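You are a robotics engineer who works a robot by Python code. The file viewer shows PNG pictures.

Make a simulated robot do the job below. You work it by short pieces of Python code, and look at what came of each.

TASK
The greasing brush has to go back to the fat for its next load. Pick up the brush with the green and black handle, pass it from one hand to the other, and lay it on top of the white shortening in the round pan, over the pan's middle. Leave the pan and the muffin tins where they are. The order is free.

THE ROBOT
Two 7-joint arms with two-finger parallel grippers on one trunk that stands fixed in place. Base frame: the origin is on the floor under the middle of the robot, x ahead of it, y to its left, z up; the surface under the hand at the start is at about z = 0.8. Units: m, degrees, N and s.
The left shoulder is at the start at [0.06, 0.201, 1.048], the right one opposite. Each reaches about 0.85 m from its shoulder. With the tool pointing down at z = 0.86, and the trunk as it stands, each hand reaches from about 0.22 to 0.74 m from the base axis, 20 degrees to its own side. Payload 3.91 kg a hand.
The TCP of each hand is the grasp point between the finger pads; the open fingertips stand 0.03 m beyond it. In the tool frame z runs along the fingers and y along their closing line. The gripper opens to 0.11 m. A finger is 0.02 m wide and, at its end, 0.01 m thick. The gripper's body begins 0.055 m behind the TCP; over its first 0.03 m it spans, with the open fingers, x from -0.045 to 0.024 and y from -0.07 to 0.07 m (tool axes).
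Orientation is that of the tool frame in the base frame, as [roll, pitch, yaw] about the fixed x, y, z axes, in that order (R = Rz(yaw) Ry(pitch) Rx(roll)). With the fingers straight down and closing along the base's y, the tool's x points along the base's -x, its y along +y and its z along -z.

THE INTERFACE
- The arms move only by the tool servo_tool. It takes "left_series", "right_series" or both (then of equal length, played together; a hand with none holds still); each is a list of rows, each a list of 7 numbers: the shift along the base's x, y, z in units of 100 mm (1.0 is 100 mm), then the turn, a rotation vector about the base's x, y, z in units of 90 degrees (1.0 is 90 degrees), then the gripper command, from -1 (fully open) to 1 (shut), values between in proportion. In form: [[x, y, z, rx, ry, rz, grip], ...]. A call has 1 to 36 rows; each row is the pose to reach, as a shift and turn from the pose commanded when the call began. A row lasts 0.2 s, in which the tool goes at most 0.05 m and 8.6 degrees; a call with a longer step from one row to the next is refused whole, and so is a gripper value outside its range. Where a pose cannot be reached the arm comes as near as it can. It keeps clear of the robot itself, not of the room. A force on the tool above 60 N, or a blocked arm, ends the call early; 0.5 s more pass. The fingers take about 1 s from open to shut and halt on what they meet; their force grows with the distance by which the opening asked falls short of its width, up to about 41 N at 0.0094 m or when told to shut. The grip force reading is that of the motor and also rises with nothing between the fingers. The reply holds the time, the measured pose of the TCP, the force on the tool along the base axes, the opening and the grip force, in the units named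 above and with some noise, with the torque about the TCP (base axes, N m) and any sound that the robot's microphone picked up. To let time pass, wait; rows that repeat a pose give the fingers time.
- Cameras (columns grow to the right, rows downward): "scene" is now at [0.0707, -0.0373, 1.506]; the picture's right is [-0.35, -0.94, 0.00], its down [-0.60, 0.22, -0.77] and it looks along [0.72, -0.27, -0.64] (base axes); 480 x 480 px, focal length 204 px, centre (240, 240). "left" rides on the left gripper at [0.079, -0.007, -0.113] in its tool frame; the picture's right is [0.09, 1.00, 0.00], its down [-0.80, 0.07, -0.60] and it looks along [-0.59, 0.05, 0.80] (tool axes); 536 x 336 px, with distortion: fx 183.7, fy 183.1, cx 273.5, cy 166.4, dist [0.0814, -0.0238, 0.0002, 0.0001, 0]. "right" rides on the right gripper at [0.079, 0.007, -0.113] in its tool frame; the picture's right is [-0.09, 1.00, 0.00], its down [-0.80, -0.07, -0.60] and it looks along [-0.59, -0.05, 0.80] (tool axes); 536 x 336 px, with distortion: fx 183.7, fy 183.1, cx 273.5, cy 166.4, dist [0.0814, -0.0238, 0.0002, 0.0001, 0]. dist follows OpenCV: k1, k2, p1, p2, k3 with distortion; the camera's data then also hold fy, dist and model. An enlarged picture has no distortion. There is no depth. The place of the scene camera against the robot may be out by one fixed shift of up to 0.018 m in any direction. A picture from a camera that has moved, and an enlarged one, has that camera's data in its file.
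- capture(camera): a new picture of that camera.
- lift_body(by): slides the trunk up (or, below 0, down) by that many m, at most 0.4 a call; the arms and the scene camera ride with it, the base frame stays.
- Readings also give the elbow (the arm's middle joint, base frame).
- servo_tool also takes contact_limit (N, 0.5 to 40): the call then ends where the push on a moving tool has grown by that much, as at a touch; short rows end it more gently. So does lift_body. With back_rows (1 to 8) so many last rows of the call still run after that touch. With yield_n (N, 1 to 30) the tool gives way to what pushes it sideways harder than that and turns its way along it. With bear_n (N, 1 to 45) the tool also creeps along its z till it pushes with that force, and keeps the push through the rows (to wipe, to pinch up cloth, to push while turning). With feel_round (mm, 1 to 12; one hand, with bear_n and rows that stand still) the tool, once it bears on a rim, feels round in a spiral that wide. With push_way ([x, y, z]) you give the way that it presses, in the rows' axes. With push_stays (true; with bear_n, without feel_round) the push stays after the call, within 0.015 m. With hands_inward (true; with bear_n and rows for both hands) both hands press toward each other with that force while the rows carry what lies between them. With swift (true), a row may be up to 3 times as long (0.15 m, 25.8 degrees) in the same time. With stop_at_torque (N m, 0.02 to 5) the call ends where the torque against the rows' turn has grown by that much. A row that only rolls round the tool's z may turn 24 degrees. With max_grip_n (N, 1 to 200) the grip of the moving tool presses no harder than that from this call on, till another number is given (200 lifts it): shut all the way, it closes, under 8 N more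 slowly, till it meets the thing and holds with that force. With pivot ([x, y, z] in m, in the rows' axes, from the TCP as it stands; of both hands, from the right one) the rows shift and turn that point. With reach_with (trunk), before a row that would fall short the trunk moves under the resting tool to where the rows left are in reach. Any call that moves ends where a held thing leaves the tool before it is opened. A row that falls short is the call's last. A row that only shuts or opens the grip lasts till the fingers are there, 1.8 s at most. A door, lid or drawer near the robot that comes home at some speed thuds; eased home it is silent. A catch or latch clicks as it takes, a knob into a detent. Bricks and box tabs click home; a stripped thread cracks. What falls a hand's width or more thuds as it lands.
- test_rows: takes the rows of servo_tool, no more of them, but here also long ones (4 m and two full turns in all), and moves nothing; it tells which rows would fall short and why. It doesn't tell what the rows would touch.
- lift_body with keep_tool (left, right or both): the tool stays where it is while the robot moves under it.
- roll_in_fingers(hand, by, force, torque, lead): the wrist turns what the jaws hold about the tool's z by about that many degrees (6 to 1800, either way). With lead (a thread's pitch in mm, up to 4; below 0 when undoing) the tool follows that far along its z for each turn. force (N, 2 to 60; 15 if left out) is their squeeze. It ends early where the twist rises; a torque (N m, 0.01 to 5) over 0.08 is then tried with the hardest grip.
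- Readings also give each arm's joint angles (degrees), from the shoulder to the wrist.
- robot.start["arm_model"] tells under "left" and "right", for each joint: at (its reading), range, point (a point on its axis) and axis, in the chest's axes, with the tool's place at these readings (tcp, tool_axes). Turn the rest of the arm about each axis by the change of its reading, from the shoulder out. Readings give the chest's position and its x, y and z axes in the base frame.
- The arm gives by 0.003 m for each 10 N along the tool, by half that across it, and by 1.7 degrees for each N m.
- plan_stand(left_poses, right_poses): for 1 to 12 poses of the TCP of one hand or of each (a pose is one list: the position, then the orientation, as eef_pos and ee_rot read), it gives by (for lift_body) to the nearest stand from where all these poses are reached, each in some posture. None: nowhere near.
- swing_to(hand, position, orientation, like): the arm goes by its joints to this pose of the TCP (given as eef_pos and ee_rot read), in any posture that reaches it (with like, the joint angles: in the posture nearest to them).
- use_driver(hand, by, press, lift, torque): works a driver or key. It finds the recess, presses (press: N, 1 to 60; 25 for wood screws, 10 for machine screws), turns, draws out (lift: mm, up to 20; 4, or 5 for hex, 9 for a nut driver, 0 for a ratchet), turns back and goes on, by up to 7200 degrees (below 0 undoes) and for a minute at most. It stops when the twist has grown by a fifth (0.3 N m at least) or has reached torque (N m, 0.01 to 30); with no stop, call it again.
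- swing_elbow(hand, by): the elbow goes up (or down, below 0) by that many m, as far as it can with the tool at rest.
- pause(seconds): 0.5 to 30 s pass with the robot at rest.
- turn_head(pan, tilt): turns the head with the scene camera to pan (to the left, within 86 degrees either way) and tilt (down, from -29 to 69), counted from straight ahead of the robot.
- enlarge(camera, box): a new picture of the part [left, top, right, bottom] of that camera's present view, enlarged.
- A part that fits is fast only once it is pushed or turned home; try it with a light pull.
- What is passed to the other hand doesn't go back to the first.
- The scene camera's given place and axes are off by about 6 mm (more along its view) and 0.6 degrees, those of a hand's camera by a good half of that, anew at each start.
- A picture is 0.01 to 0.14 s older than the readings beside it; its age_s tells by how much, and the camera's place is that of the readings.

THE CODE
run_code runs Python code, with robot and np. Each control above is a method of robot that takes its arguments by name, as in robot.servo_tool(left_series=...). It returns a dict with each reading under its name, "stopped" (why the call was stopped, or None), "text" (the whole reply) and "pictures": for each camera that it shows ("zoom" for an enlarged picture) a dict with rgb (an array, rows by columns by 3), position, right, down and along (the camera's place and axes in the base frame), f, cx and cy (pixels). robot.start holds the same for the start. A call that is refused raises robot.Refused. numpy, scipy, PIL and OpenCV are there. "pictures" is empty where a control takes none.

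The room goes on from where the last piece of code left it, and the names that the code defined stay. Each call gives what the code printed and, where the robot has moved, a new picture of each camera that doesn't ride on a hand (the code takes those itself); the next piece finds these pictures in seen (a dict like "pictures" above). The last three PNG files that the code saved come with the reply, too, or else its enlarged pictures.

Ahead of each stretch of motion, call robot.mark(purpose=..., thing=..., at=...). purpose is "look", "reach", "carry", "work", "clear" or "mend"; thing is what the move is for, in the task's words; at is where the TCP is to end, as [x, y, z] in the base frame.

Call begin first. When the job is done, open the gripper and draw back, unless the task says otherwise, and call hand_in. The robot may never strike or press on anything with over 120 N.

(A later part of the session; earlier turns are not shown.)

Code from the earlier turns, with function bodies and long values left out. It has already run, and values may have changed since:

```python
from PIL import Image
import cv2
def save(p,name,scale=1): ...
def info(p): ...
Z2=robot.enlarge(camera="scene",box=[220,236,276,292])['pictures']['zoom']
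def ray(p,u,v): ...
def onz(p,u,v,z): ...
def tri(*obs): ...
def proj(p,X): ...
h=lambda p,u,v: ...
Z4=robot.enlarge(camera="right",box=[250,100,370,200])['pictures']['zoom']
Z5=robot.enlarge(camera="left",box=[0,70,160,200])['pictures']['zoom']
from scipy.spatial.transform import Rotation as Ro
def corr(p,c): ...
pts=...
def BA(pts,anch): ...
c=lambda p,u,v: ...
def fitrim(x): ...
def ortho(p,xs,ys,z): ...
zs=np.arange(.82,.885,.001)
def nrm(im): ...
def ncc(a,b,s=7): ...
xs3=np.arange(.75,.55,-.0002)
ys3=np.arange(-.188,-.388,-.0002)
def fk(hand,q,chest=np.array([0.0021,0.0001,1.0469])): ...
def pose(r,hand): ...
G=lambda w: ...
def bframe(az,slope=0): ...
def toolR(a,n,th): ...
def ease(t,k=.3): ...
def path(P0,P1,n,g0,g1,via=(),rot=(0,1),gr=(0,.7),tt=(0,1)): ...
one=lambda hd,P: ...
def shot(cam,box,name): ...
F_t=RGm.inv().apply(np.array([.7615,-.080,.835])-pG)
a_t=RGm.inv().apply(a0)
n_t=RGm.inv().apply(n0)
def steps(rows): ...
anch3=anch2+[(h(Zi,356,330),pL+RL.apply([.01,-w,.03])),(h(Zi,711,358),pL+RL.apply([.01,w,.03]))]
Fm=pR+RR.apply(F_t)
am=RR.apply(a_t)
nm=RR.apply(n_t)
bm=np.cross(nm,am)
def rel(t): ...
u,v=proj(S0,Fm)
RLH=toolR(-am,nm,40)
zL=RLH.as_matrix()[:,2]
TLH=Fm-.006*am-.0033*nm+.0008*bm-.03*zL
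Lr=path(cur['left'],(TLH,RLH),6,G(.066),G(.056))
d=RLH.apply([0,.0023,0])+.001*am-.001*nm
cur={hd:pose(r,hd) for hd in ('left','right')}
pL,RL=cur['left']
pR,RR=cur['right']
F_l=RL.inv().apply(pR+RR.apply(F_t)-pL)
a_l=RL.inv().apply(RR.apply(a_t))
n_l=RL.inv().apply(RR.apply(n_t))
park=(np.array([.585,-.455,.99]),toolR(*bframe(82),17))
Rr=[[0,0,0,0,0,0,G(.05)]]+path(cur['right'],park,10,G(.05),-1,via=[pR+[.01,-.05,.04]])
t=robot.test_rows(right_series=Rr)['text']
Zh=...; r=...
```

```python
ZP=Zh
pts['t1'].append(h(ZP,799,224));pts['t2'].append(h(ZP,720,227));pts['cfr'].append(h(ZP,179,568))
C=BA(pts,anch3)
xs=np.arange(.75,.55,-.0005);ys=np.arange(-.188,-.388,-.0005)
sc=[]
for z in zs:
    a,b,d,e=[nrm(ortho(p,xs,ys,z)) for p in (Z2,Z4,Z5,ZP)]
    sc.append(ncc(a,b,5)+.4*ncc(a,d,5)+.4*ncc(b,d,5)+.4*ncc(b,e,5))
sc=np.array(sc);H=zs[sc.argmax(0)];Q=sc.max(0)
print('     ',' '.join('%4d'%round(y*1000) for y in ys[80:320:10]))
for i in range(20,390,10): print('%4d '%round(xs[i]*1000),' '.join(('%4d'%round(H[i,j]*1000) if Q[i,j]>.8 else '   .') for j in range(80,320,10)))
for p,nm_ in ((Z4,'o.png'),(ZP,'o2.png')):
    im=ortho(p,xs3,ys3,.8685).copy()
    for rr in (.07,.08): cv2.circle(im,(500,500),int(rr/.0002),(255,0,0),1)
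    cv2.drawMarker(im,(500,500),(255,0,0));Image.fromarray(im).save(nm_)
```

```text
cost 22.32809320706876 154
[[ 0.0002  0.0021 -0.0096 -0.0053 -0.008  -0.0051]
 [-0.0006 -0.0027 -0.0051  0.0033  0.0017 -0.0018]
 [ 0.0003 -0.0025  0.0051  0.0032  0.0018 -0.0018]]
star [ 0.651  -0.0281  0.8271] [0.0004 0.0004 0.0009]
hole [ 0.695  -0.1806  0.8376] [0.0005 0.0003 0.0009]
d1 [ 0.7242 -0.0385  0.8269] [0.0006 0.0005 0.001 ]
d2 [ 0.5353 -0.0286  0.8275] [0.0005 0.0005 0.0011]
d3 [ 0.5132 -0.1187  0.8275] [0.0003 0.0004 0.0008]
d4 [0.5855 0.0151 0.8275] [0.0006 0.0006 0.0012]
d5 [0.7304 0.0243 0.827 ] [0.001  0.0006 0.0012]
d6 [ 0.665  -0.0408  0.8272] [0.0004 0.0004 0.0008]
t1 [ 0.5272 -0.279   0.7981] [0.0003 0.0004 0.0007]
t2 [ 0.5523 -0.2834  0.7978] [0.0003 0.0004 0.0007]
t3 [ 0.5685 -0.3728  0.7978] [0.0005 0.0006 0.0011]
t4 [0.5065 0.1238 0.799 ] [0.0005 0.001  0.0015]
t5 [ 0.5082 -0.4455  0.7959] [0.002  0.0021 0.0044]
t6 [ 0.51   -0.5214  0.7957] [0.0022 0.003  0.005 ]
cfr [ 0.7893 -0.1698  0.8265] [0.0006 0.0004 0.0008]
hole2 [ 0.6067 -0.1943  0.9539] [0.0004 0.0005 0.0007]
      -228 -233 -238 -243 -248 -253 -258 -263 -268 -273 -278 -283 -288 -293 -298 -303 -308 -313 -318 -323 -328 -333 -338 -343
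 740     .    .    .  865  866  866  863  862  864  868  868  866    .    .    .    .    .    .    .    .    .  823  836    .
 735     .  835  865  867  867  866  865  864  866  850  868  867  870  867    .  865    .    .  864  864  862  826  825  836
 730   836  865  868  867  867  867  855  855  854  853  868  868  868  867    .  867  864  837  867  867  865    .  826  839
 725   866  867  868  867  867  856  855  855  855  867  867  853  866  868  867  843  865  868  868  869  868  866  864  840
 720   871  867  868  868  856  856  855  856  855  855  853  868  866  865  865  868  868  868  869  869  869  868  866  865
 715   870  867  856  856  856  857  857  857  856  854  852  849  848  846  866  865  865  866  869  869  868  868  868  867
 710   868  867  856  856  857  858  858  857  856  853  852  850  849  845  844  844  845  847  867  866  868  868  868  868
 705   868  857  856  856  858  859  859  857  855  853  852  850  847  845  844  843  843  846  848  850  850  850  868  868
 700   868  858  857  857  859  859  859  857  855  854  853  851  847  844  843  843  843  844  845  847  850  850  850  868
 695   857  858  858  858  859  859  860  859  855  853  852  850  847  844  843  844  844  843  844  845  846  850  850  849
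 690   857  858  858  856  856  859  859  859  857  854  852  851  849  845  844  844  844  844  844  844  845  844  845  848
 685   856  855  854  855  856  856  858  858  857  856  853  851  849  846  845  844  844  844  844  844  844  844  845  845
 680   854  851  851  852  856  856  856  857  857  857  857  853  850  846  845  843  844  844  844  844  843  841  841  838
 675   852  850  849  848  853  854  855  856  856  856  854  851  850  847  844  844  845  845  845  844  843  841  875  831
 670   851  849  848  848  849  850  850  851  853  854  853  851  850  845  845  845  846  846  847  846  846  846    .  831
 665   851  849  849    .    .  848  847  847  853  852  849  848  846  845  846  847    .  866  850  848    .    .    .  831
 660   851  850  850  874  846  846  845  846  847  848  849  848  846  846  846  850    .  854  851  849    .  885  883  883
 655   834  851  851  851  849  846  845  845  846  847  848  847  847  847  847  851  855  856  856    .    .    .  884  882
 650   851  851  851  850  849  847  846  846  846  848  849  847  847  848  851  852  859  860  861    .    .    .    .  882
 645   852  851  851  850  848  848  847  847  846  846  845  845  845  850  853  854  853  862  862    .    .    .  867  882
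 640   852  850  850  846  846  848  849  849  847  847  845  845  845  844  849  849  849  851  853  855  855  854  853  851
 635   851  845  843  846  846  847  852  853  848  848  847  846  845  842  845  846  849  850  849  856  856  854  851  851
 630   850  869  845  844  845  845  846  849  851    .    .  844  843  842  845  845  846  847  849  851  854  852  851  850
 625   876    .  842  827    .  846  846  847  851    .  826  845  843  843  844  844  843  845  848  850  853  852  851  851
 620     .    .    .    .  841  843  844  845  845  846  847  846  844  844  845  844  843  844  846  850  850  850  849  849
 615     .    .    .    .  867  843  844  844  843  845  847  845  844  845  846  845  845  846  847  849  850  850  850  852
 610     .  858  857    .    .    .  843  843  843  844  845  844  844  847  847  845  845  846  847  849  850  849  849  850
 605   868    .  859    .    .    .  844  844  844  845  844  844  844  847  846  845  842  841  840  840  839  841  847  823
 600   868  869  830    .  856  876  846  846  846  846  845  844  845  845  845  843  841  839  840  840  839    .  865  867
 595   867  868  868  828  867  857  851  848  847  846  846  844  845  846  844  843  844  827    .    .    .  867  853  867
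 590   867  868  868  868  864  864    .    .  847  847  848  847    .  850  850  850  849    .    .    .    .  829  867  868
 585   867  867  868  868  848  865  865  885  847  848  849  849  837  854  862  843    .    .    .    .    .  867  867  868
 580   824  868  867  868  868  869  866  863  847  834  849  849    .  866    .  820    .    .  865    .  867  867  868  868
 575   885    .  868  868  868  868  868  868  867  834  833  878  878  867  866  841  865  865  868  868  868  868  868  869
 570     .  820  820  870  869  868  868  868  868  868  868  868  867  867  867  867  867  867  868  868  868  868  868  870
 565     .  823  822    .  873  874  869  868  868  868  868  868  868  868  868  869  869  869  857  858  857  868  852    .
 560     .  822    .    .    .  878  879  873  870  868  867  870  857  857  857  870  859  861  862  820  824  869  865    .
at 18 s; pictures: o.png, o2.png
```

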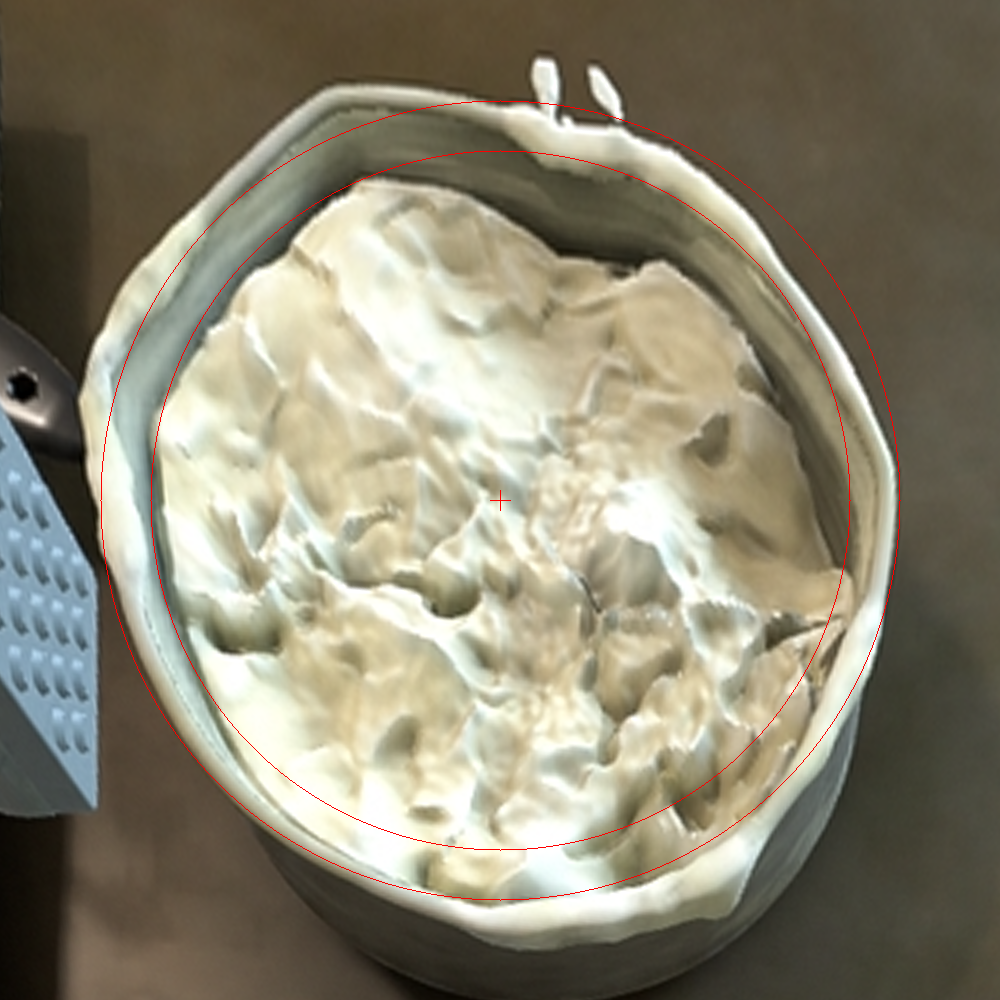

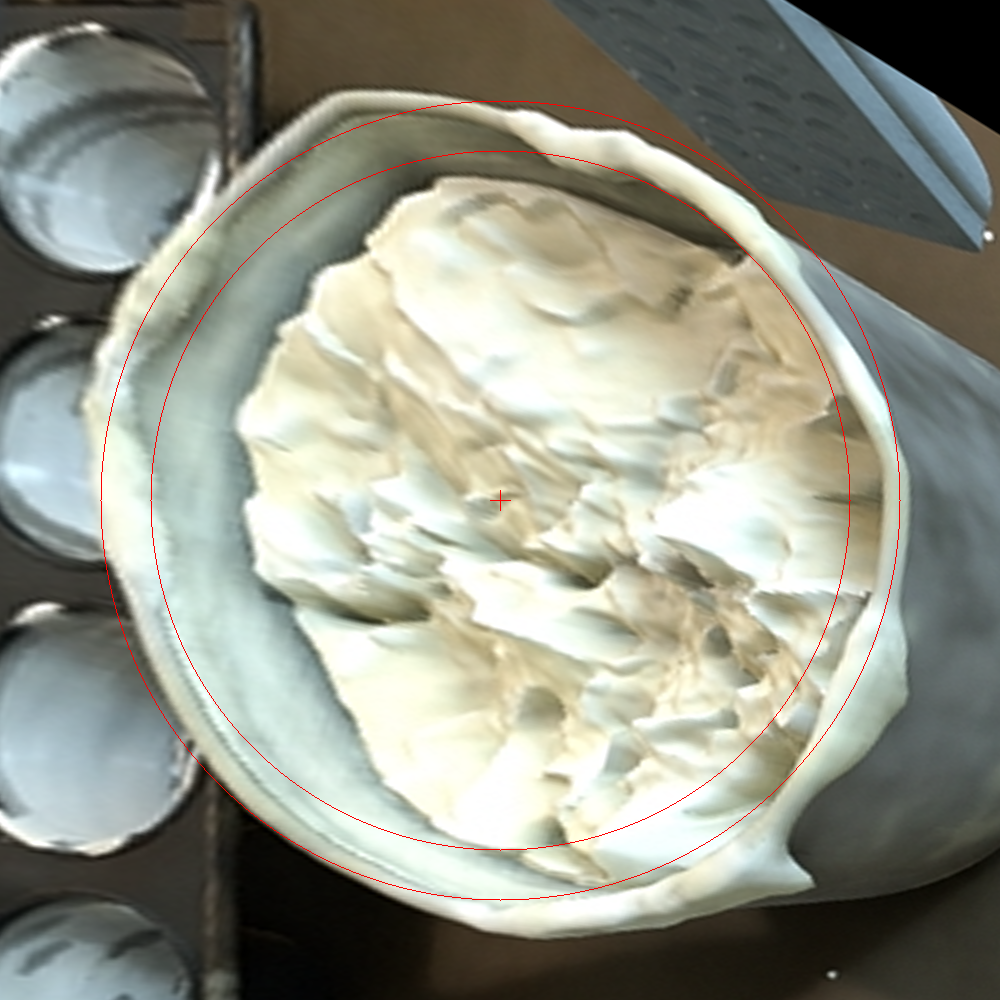

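```python
for uv in [(668,360),(657,395),(648,425),(620,455),(570,482),(650,322)]: print(onz(*c(ZP,*uv),.85).round(4))
cur={hd:pose(r,hd) for hd in ('left','right')}
Bl=Ro.from_matrix(np.array([a_l,np.cross(n_l,a_l),n_l]).T)
def leftfor(F,az,sl):
    a,n=bframe(az,sl);R=Ro.from_matrix(np.array([a,np.cross(n,a),n]).T)*Bl.inv();return np.array(F)-R.apply(F_l),R
PP=leftfor([.652,-.286,.8665],180,7.5);prePP=(PP[0]+[0,0,.03],PP[1])
Lr=path(cur['left'],prePP,16,1,1,via=[prePP[0]+[0,0,.06]],rot=(0,.95))
t=robot.test_rows(left_series=Lr+path(cur['left'],(PP[0]-[0,0,.006],PP[1]),1,1,1))['text'];print(t,steps(Lr),PP[0],PP[1].as_euler('xyz',degrees=True))
if t.startswith('every'):
    robot.mark(purpose="carry",thing="brush, onto the white shortening in the round pan",at=[float(v) for v in PP[0]])
    r=robot.servo_tool(left_series=Lr);print(r['text'])
    Zh=shot('right',[170,100,340,210],'zh.png');Zi2=shot('left',[150,40,400,200],'zi.png')
    Zj=shot('scene',[210,220,290,300],'zj.png')
```

```text
[ 0.574  -0.2852  0.85  ]
[ 0.5793 -0.2691  0.85  ]
[ 0.5841 -0.2543  0.85  ]
[ 0.5953 -0.24    0.85  ]
[ 0.6142 -0.2284  0.85  ]
[ 0.577  -0.3034  0.85  ]
every row is in reach (np.float64(0.0224), np.float64(7.59)) [ 0.63542253 -0.28677048  0.88234892] [179.688135    47.99956901 179.32155179]
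t: 22.8
left_eef_pos: [0.6366, -0.2853, 0.9133]
left_ee_rot: [179.5, 48.0, 179.1]
left_wrist_force: [0.3, 0.5, 0.2]
left_wrist_torque: [-0.03, 0.03, 0.02]
left_width: 0.0372
left_grip_force: 41.2
left_joint angles: [-54.8, 99.0, -51.4, 19.2, -0.5, 50.8, 59.2]
left_elbow: [0.253, -0.073, 1.0917]
right_eef_pos: [0.5852, -0.452, 0.9898]
right_ee_rot: [179.8, 17.1, -97.7]
right_wrist_force: [0.3, 0.6, 0.5]
right_wrist_torque: [-0.01, -0.02, -0.02]
right_width: 0.1099
right_grip_force: 0.1
right_joint angles: [27.9, 49.7, 8.4, 37.0, -8.6, 90.4, -105.6]
right_elbow: [0.288, -0.3905, 1.213]
left joints allow a turn about the tool's z of: [230.0, -110.0]
trunk travel left (down, up): [-0.492, 0.098]
chest position: [0.0039, -0.0017, 1.0477]
chest axes: [[1.0, 0.0, -0.0025], [0.0, 1.0, 0.0022], [0.0025, -0.0022, 1.0]]
head pan, tilt: [-20.4, 39.4]
at 23 s; pictures: scene, zh.png, zi.png, zj.png
```

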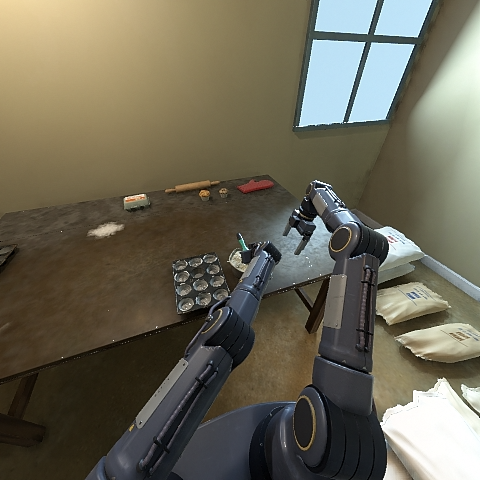

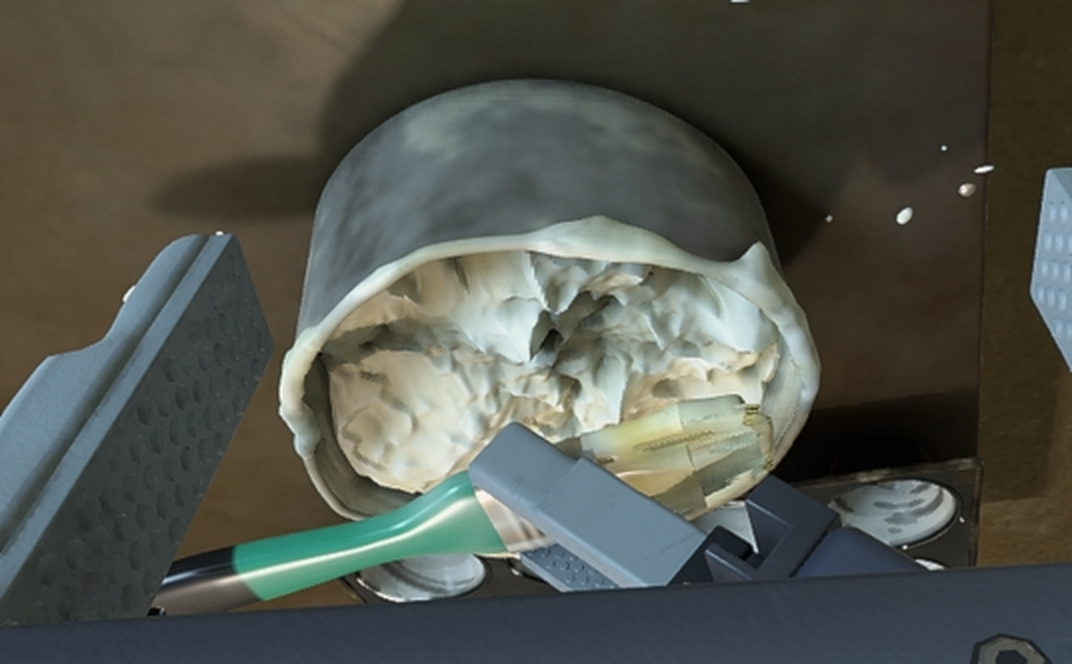

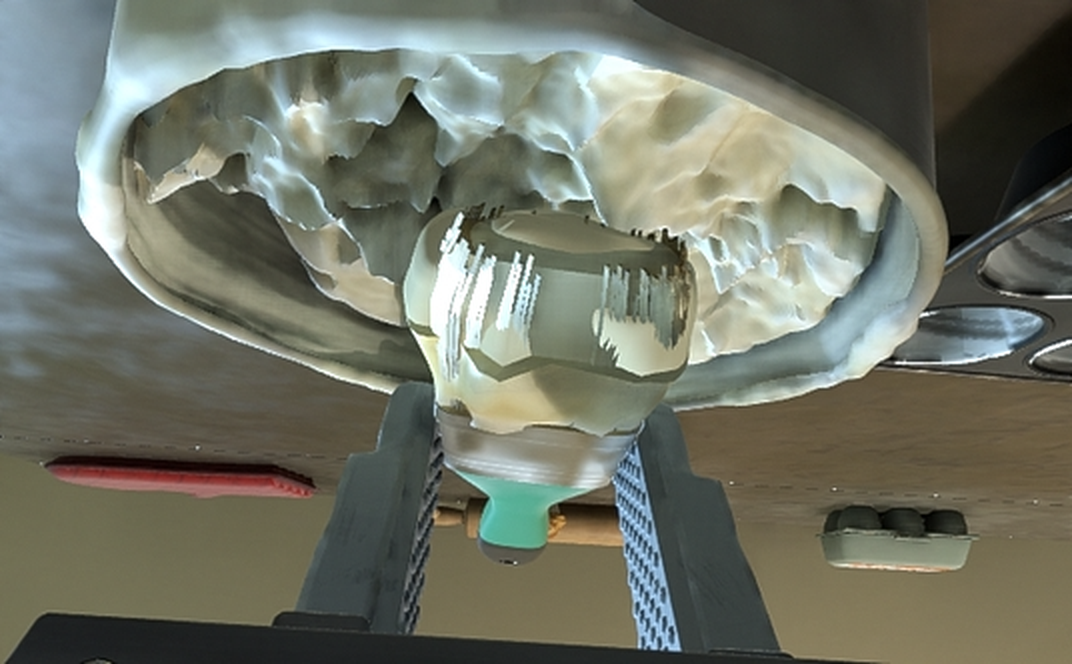

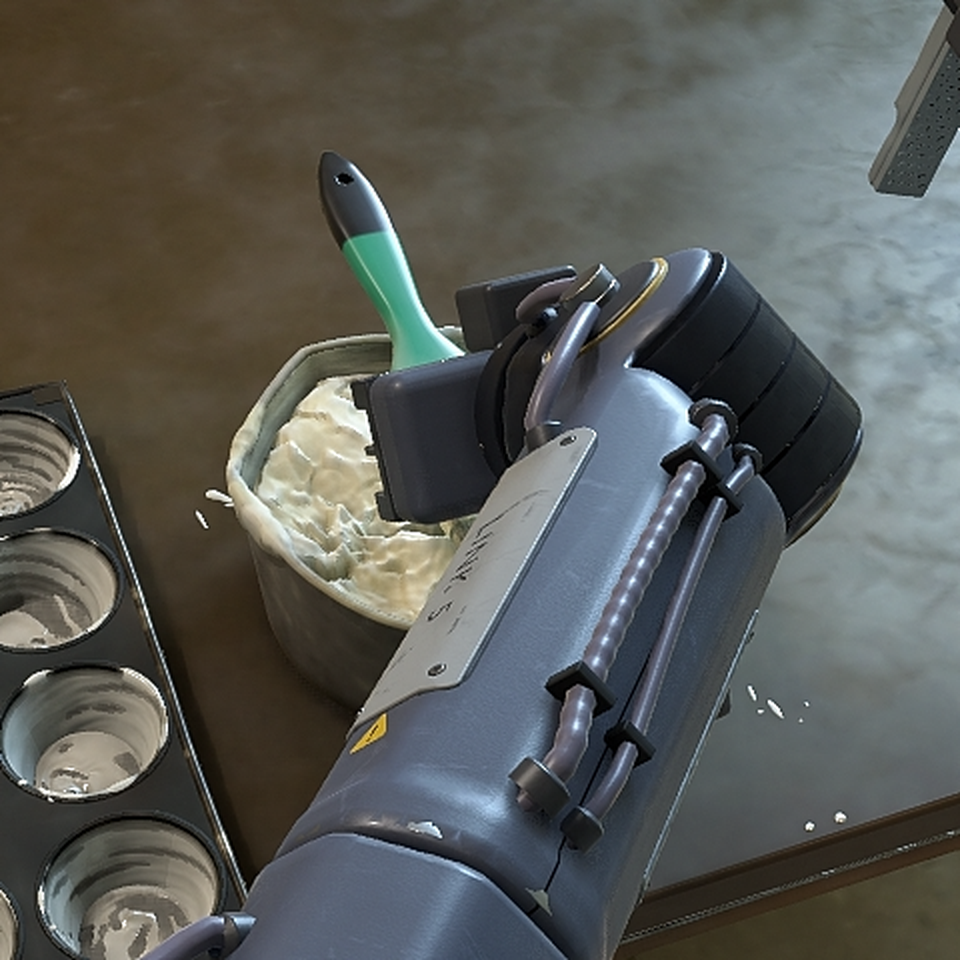

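```python
pL,RL=pose(r,'left');Fm=pL+RL.apply(F_l);am=RL.apply(a_l);nm=RL.apply(n_l);bm=np.cross(nm,am);print(Fm,am)
t1=tri(c(Zh,757,407),c(Zi2,478,208));t2=tri(c(Zh,772,463),c(Zi2,672,237));print(t1,rel(t1),t2,rel(t2))
im=Image.fromarray(Zh['rgb']).resize((1072,664),Image.LANCZOS);im=np.array(im);q=corr(Zh,C)
for dz,col in ((0,(255,0,0)),(-.031,(0,0,255))):
    P=[proj(q,Fm+a*am+b*bm-.004*nm+[0,0,dz])*2 for a,b in [(-.014,.019),(.057,.021),(.071,.015),(.071,-.015),(.057,-.02),(-.014,-.019)]]
    cv2.polylines(im,[np.int32(P)],True,col,1)
Image.fromarray(im).save('o.png')
```

```text
[ 0.65317917 -0.28451836  0.89745341] [-0.99143872  0.00170122 -0.13056179]
(array([ 0.5815, -0.2985,  0.8827]), [0.0011, 0.0011]) (array([ 0.073 ,  0.0141, -0.0052]), [0.0011, 0.0011]) (array([ 0.5801, -0.2752,  0.886 ]), [0.0001, 0.0001]) (array([ 0.074 , -0.0092, -0.0018]), [0.0001, 0.0001])
at 23 s; pictures: o.png
```

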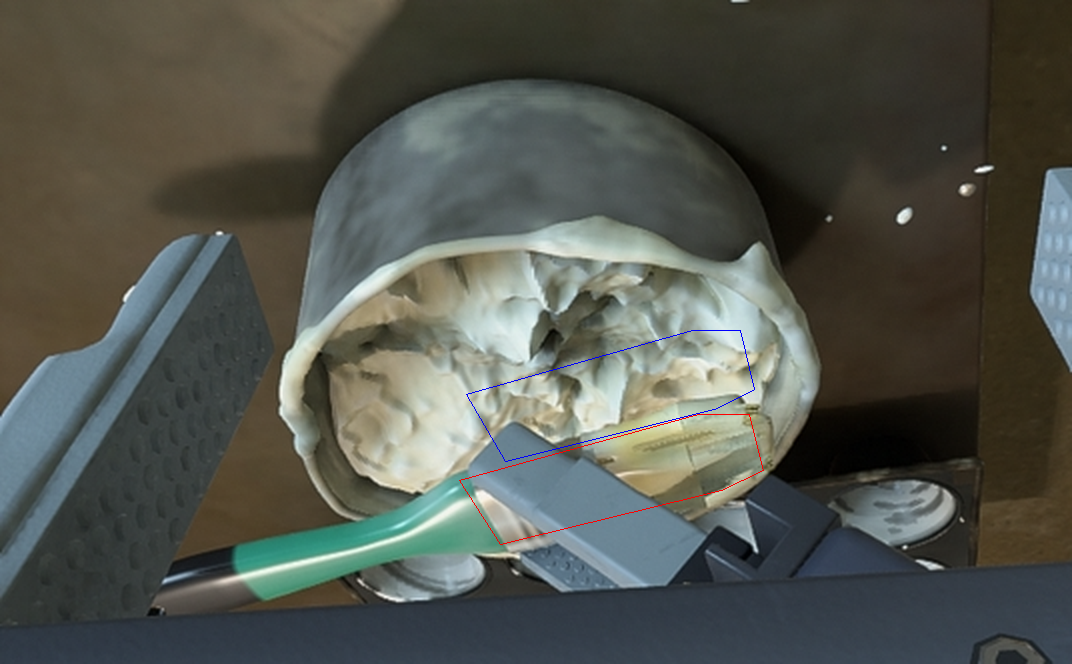

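```python
dz=np.cumsum([.003,.004,.004]+[.002]*6+[.0013]*10)
Lr=[[0,float(-.01*min(1,d/.011)),float(-d*10),0,0,0,1] for d in dz]
r=robot.servo_tool(left_series=Lr,contact_limit=2.5);print(r['text'])
pL,RL=pose(r,'left');Fm=pL+RL.apply(F_l);am=RL.apply(a_l);print(Fm,am)
Zh=shot('right',[170,100,340,210],'zh.png');Zi2=shot('left',[150,40,400,200],'zi.png')
Zj=shot('scene',[210,220,290,300],'zj.png')
```

```text
t: 26.3
left_eef_pos: [0.6359, -0.285, 0.8864]
left_ee_rot: [179.6, 48.0, 179.2]
left_wrist_force: [0.6, -0.2, 1.7]
left_wrist_torque: [-0.04, 0.03, 0.0]
left_width: 0.0372
left_grip_force: 41.1
left_joint angles: [-53.4, 102.1, -51.8, 16.8, -1.1, 50.3, 61.2]
left_elbow: [0.2559, -0.0729, 1.0736]
right_eef_pos: [0.5843, -0.453, 0.9902]
right_ee_rot: [179.8, 17.1, -97.7]
right_wrist_force: [0.4, 0.3, 0.8]
right_wrist_torque: [-0.01, -0.02, -0.01]
right_width: 0.1099
right_grip_force: 0.1
right_joint angles: [27.9, 49.7, 8.4, 36.9, -8.6, 90.4, -105.6]
right_elbow: [0.288, -0.3905, 1.213]
left joints allow a turn about the tool's z of: [240.0, -110.0]
trunk travel left (down, up): [-0.492, 0.098]
chest position: [0.0038, -0.0016, 1.0477]
chest axes: [[1.0, 0.0, -0.0024], [0.0, 1.0, 0.0021], [0.0024, -0.0021, 1.0]]
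head pan, tilt: [-20.4, 39.4]
stopped in row 15 (left hand): the force on the tool changed by as much as was asked; the commanded pose now lies on the row's line, as far along as the tool got
[ 0.65247855 -0.28422943  0.87055222] [-0.99144161  0.00110431 -0.13054625]
at 26 s; pictures: scene, zh.png, zi.png, zj.png
```

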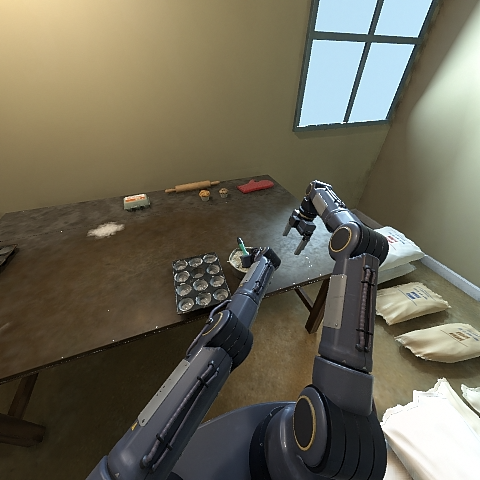

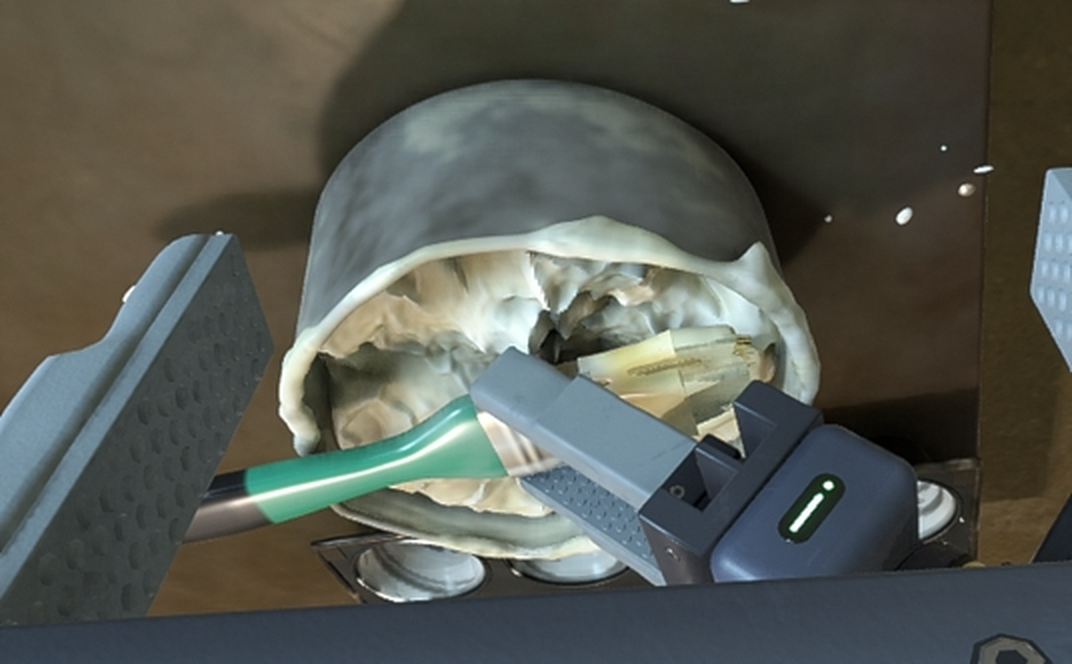

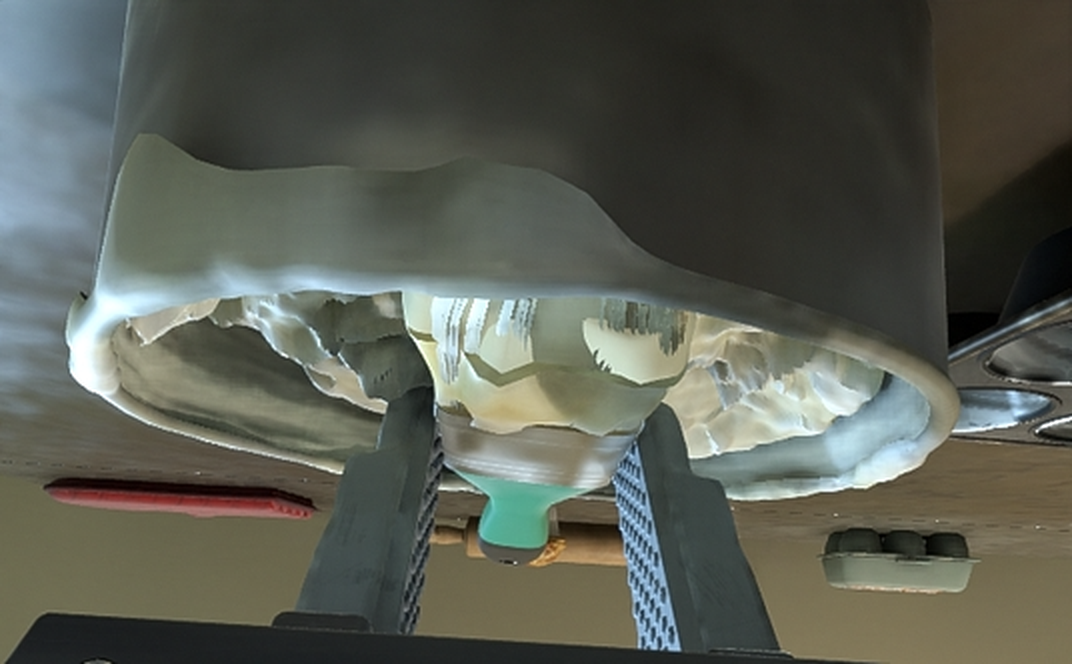

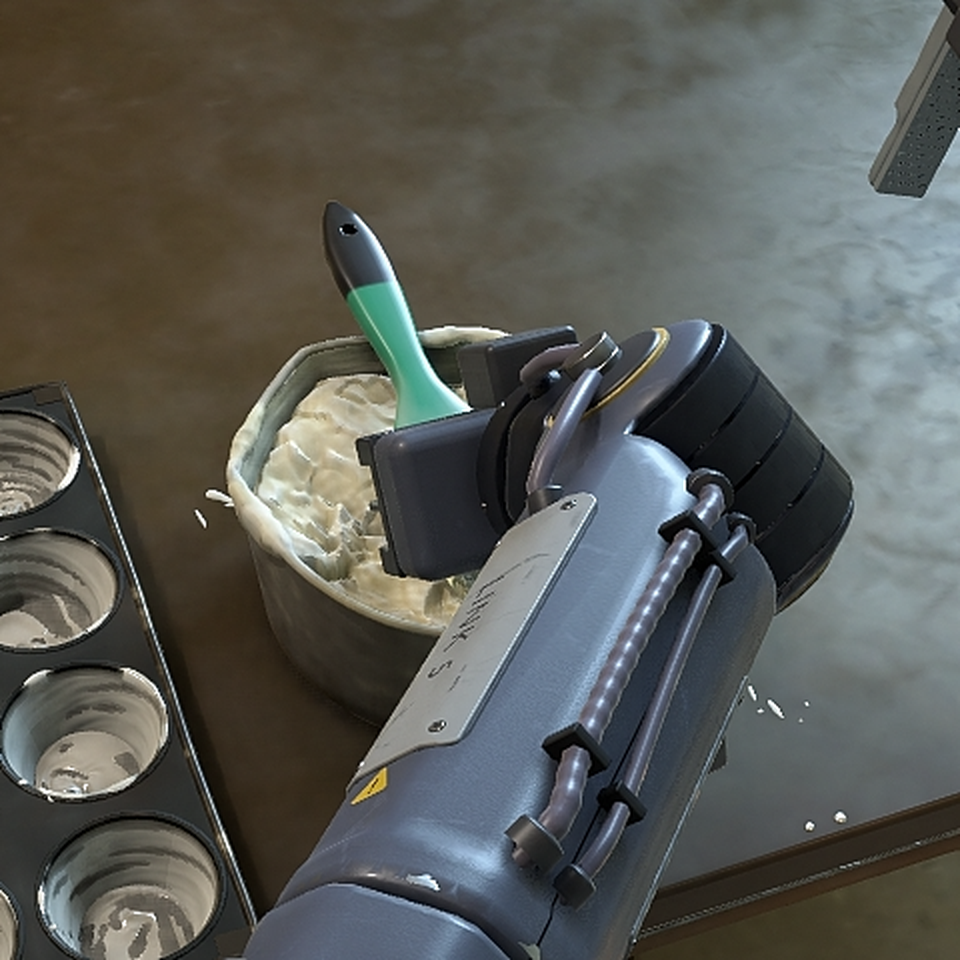

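```python
END=np.array([.53,-.10,1.02])
robot.mark(purpose="clear",thing="brush, laid on the shortening",at=[float(v) for v in END])
r=robot.servo_tool(left_series=[[0,0,0,0,0,0,G(.045)]]);print(r['text'])
Zh=shot('right',[170,100,340,210],'zh.png');Zi2=shot('left',[150,40,400,200],'zi.png')
Zj=shot('scene',[210,220,290,300],'zj.png')
```

```text
t: 27.0
left_eef_pos: [0.6357, -0.2858, 0.8861]
left_ee_rot: [179.5, 48.0, 179.2]
left_wrist_force: [-0.3, 1.5, 2.2]
left_mean force: [0.02, 1.21, 1.22]
left_wrist_torque: [0.02, -0.07, 0.01]
left_width: 0.0449
left_grip_force: 0.1
left_joint angles: [-53.5, 102.0, -51.8, 17.0, -1.1, 50.3, 61.2]
left_elbow: [0.2565, -0.0731, 1.073]
right_eef_pos: [0.5844, -0.4528, 0.9904]
right_ee_rot: [179.8, 17.0, -97.7]
right_wrist_force: [-0.1, -0.8, 0.0]
right_mean force: [-0.1, 0.11, 0.01]
right_wrist_torque: [0.0, 0.02, 0.0]
right_width: 0.1099
right_grip_force: 0.1
right_joint angles: [27.9, 49.7, 8.4, 36.9, -8.6, 90.4, -105.6]
right_elbow: [0.288, -0.3905, 1.213]
left joints allow a turn about the tool's z of: [240.0, -110.0]
trunk travel left (down, up): [-0.492, 0.098]
chest position: [0.0038, -0.0014, 1.0477]
chest axes: [[1.0, 0.0001, -0.0024], [-0.0001, 1.0, 0.0019], [0.0024, -0.0019, 1.0]]
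head pan, tilt: [-20.4, 39.4]
at 27 s; pictures: scene, zh.png, zi.png, zj.png
```

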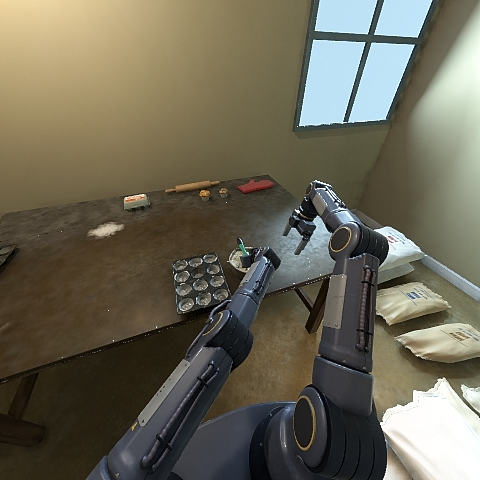

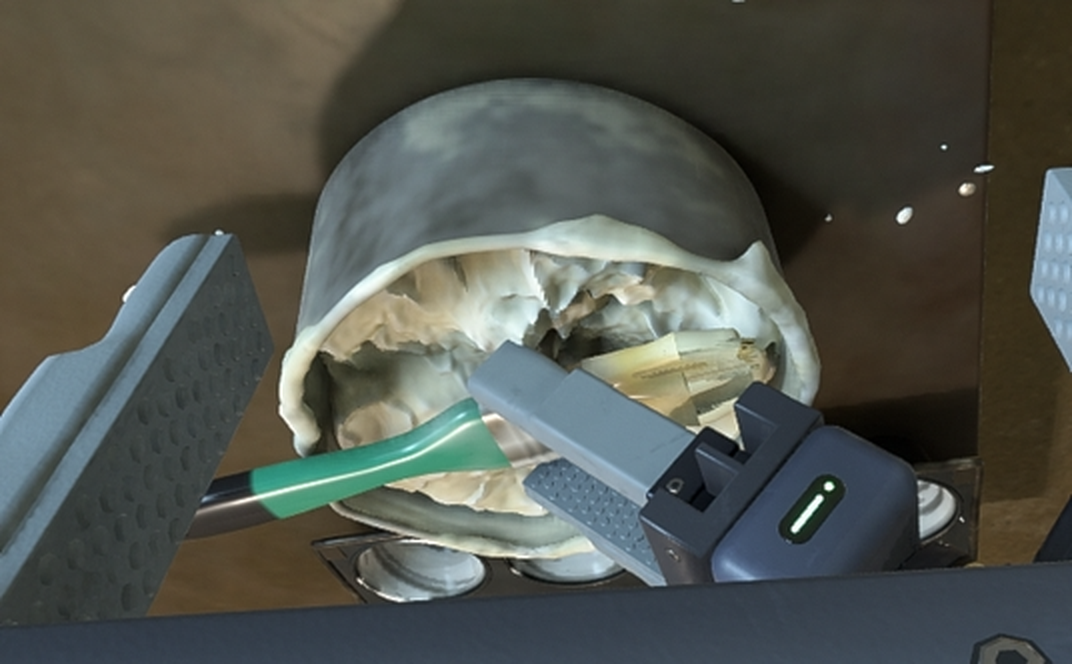

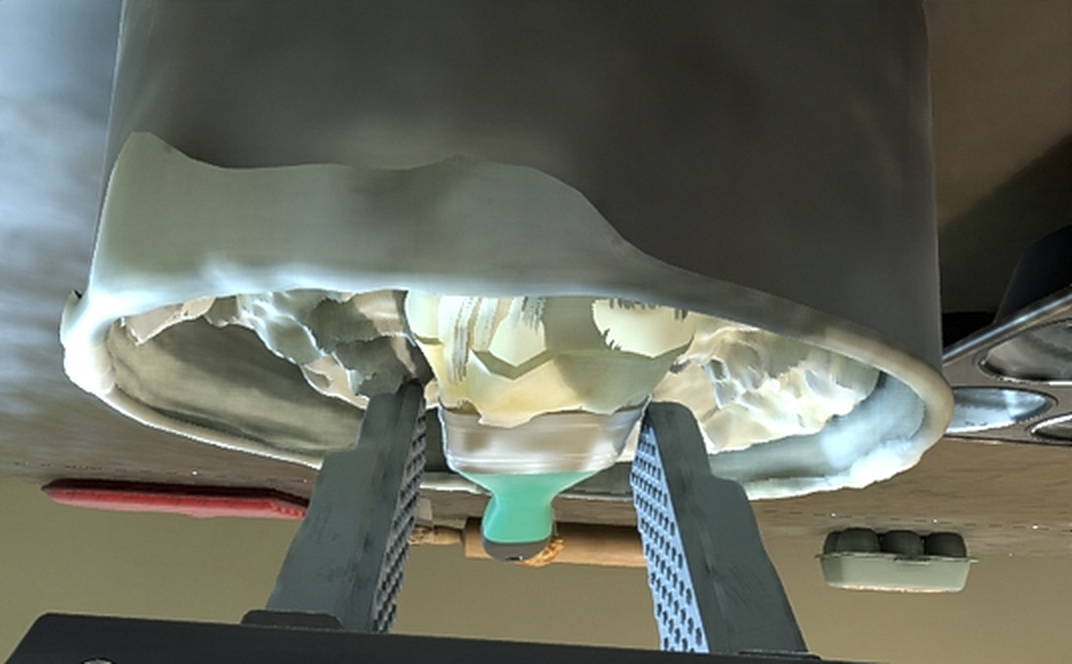

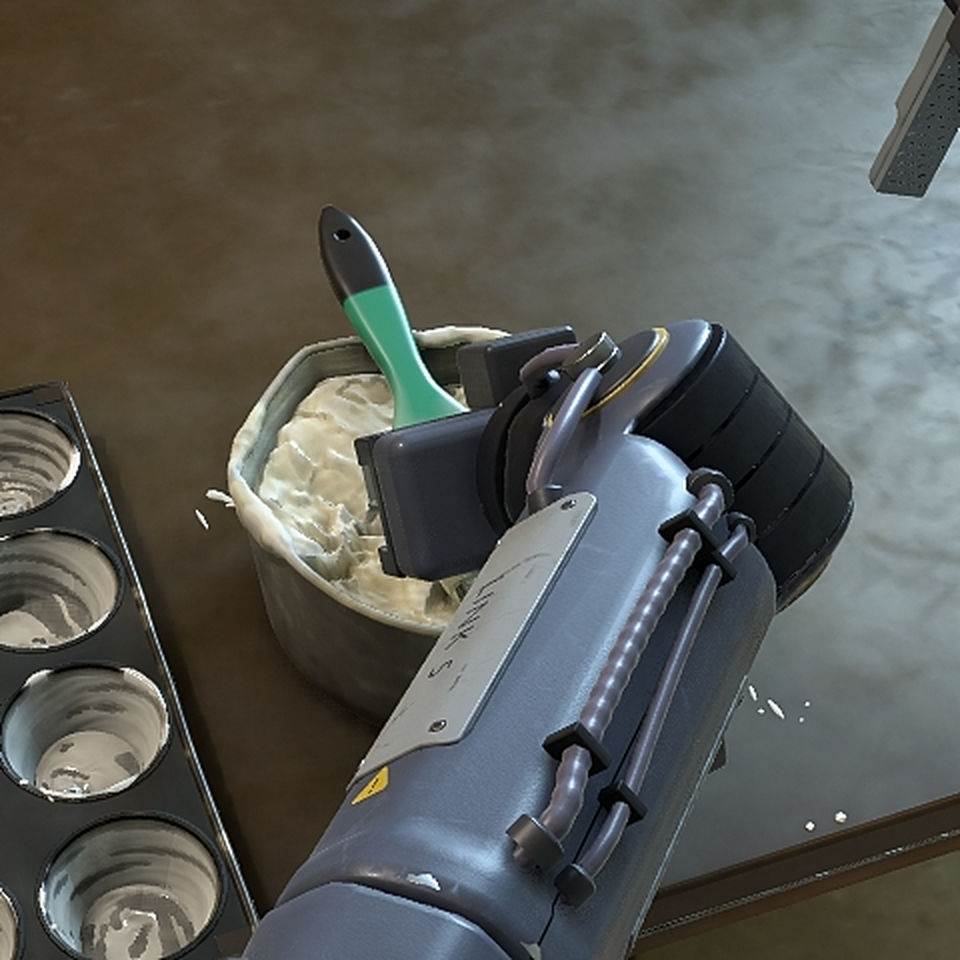

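```python
cur={hd:pose(r,hd) for hd in ('left','right')}
pL,RL=cur['left']
aE,nE=bframe(150);RE=toolR(-aE,nE,30)
Lr=path(cur['left'],(END,RE),13,0,0,via=[pL+[-.025,.002,.07],pL+[-.05,.005,.11]],rot=(.3,1))
for i,row in enumerate(Lr): row[6]=G(min(.11,[.049,.054,.06][i] if i<3 else .06+.012*(i-2)))
t=robot.test_rows(left_series=Lr)['text'];print(t,steps(Lr));print(np.round(Lr[:4],3))
if t.startswith('every'):
    r=robot.servo_tool(left_series=Lr);print(r['text'])
    Zh=shot('right',[170,100,340,210],'zh.png');Zi2=shot('left',[140,90,330,205],'zi.png')
    Zj=shot('scene',[218,228,278,288],'zj.png')
```

```text
every row is in reach (np.float64(0.0309), np.float64(5.41))
[[-0.013  0.001  0.037  0.     0.    -0.     0.109]
 [-0.055  0.005  0.149  0.     0.    -0.     0.018]
 [-0.129  0.02   0.332  0.     0.    -0.    -0.091]
 [-0.246  0.077  0.577  0.     0.    -0.    -0.309]]
t: 30.6
left_eef_pos: [0.5298, -0.0992, 1.019]
left_ee_rot: [-179.8, 30.1, 150.3]
left_wrist_force: [0.5, 0.9, -0.4]
left_wrist_torque: [0.04, 0.01, 0.02]
left_width: 0.1076
left_grip_force: 0.0
left_joint angles: [-52.1, 44.8, -23.4, 85.6, -3.7, 33.3, 6.2]
left_elbow: [0.2077, 0.1066, 1.3381]
right_eef_pos: [0.5843, -0.453, 0.9903]
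right_ee_rot: [179.8, 17.1, -97.7]
right_wrist_force: [-0.1, 0.0, -0.7]
right_wrist_torque: [-0.02, 0.02, -0.01]
right_width: 0.1099
right_grip_force: 0.0
right_joint angles: [28.0, 49.8, 8.5, 36.7, -8.6, 90.5, -105.7]
right_elbow: [0.2877, -0.3926, 1.2091]
left joints allow a turn about the tool's z of: [210.0, -210.0]
trunk travel left (down, up): [-0.492, 0.098]
chest position: [0.0022, -0.0021, 1.0469]
chest axes: [[1.0, 0.0, -0.0023], [0.0, 1.0, 0.0015], [0.0023, -0.0015, 1.0]]
head pan, tilt: [-20.4, 39.4]
at 31 s; pictures: scene, zh.png, zi.png, zj.png
```

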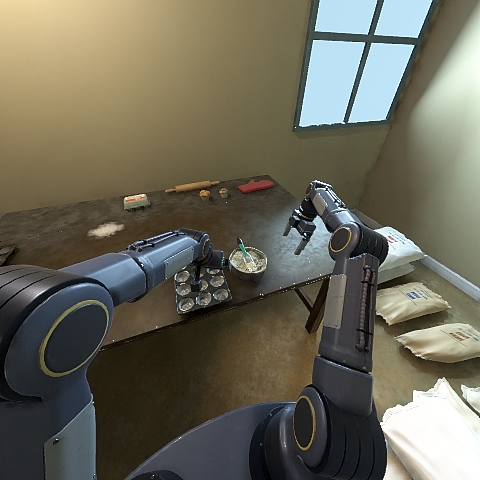

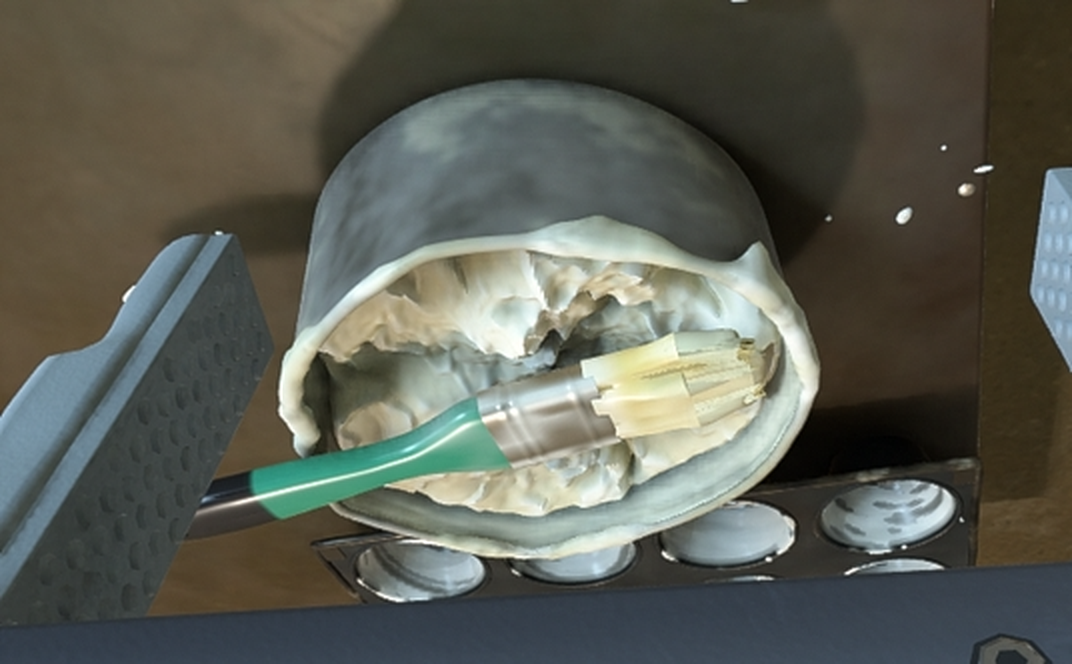

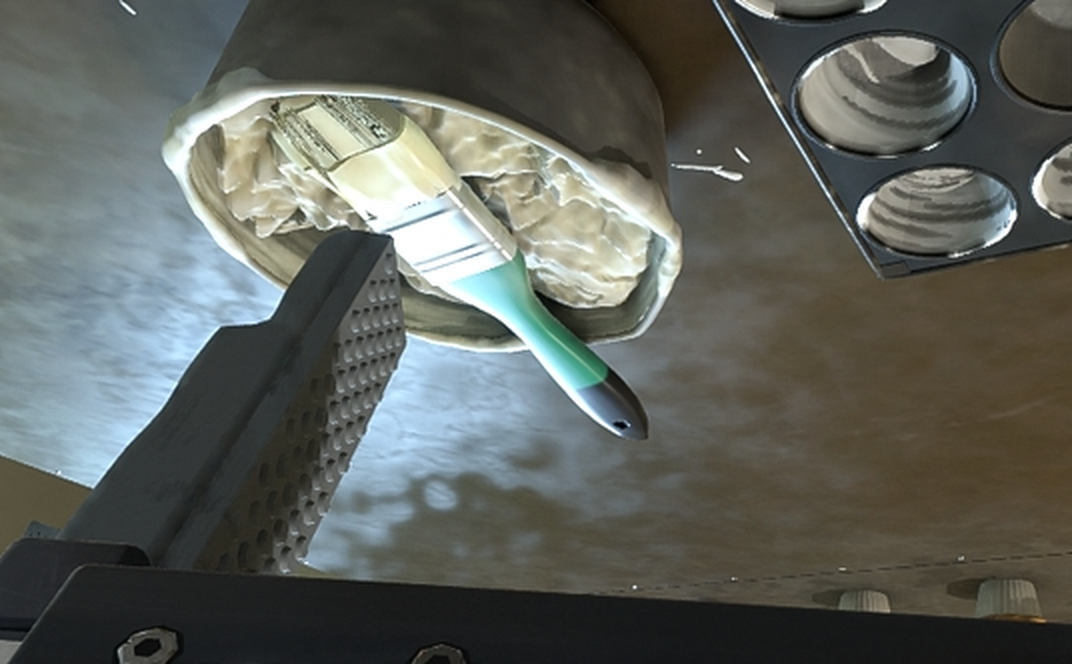

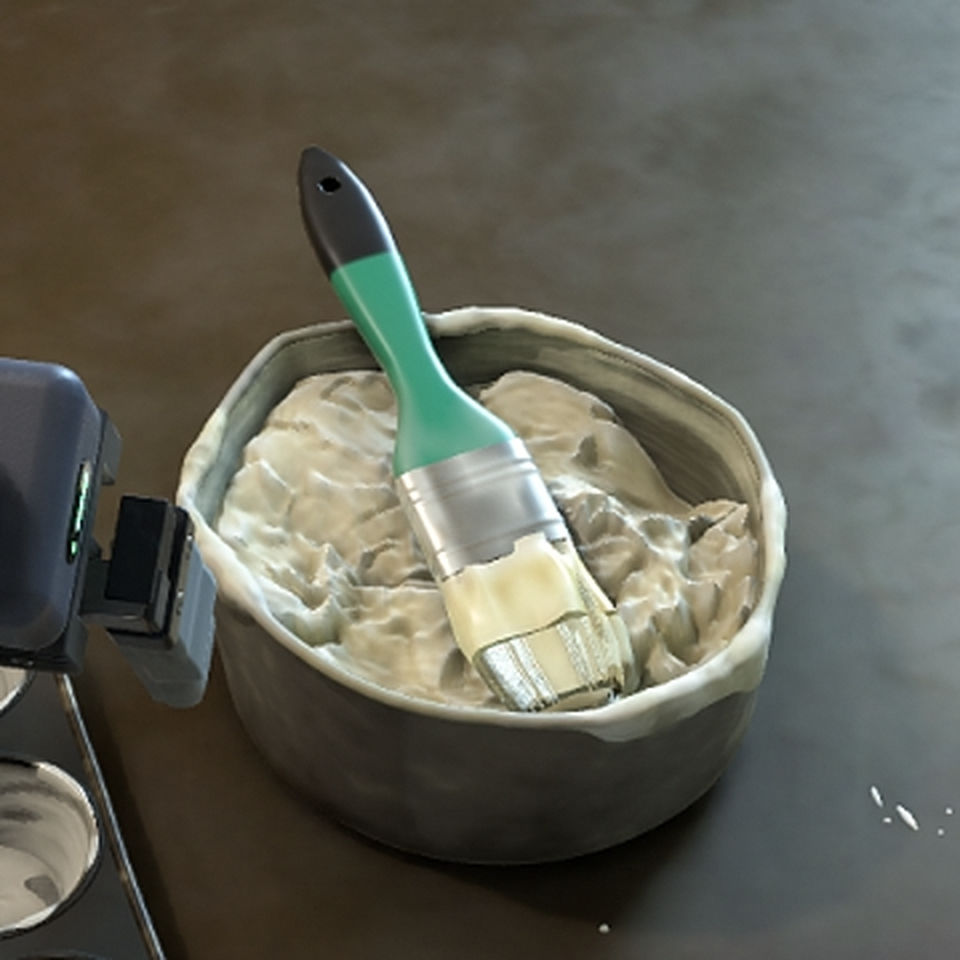

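```python
print('hole',tri(c(Zj,329,184),c(Zi2,621,425)))
print('fg',tri(c(Zj,455,456),c(Zi2,478,273),c(Zh,495,441)))
print('tip -y',tri(c(Zj,613,690),c(Zh,750,345)))
print('tin corner',onz(*c(Zh,310,543),.8265),onz(*c(Zi2,882,278),.8265))
print('fat pit2',onz(*c(Zj,586,453),.8435))
A=shot('right',[262,135,318,177],'a.png');B=shot('scene',[243,258,265,280],'b.png');D=shot('left',[175,95,255,150],'d.png')
```

```text
hole (array([ 0.7711, -0.2828,  0.8873]), [0.0006, 0.0006])
fg (array([ 0.6664, -0.283 ,  0.8697]), [0.0003, 0.0022, 0.002])
tip -y (array([ 0.5816, -0.2957,  0.8567]), [0.0005, 0.0005])
tin corner [ 0.7877291  -0.17259812  0.8265    ] [ 0.7902224  -0.16832909  0.8265    ]
fat pit2 [ 0.67909257 -0.32969987  0.8435    ]
at 31 s; pictures: a.png, b.png, d.png
```

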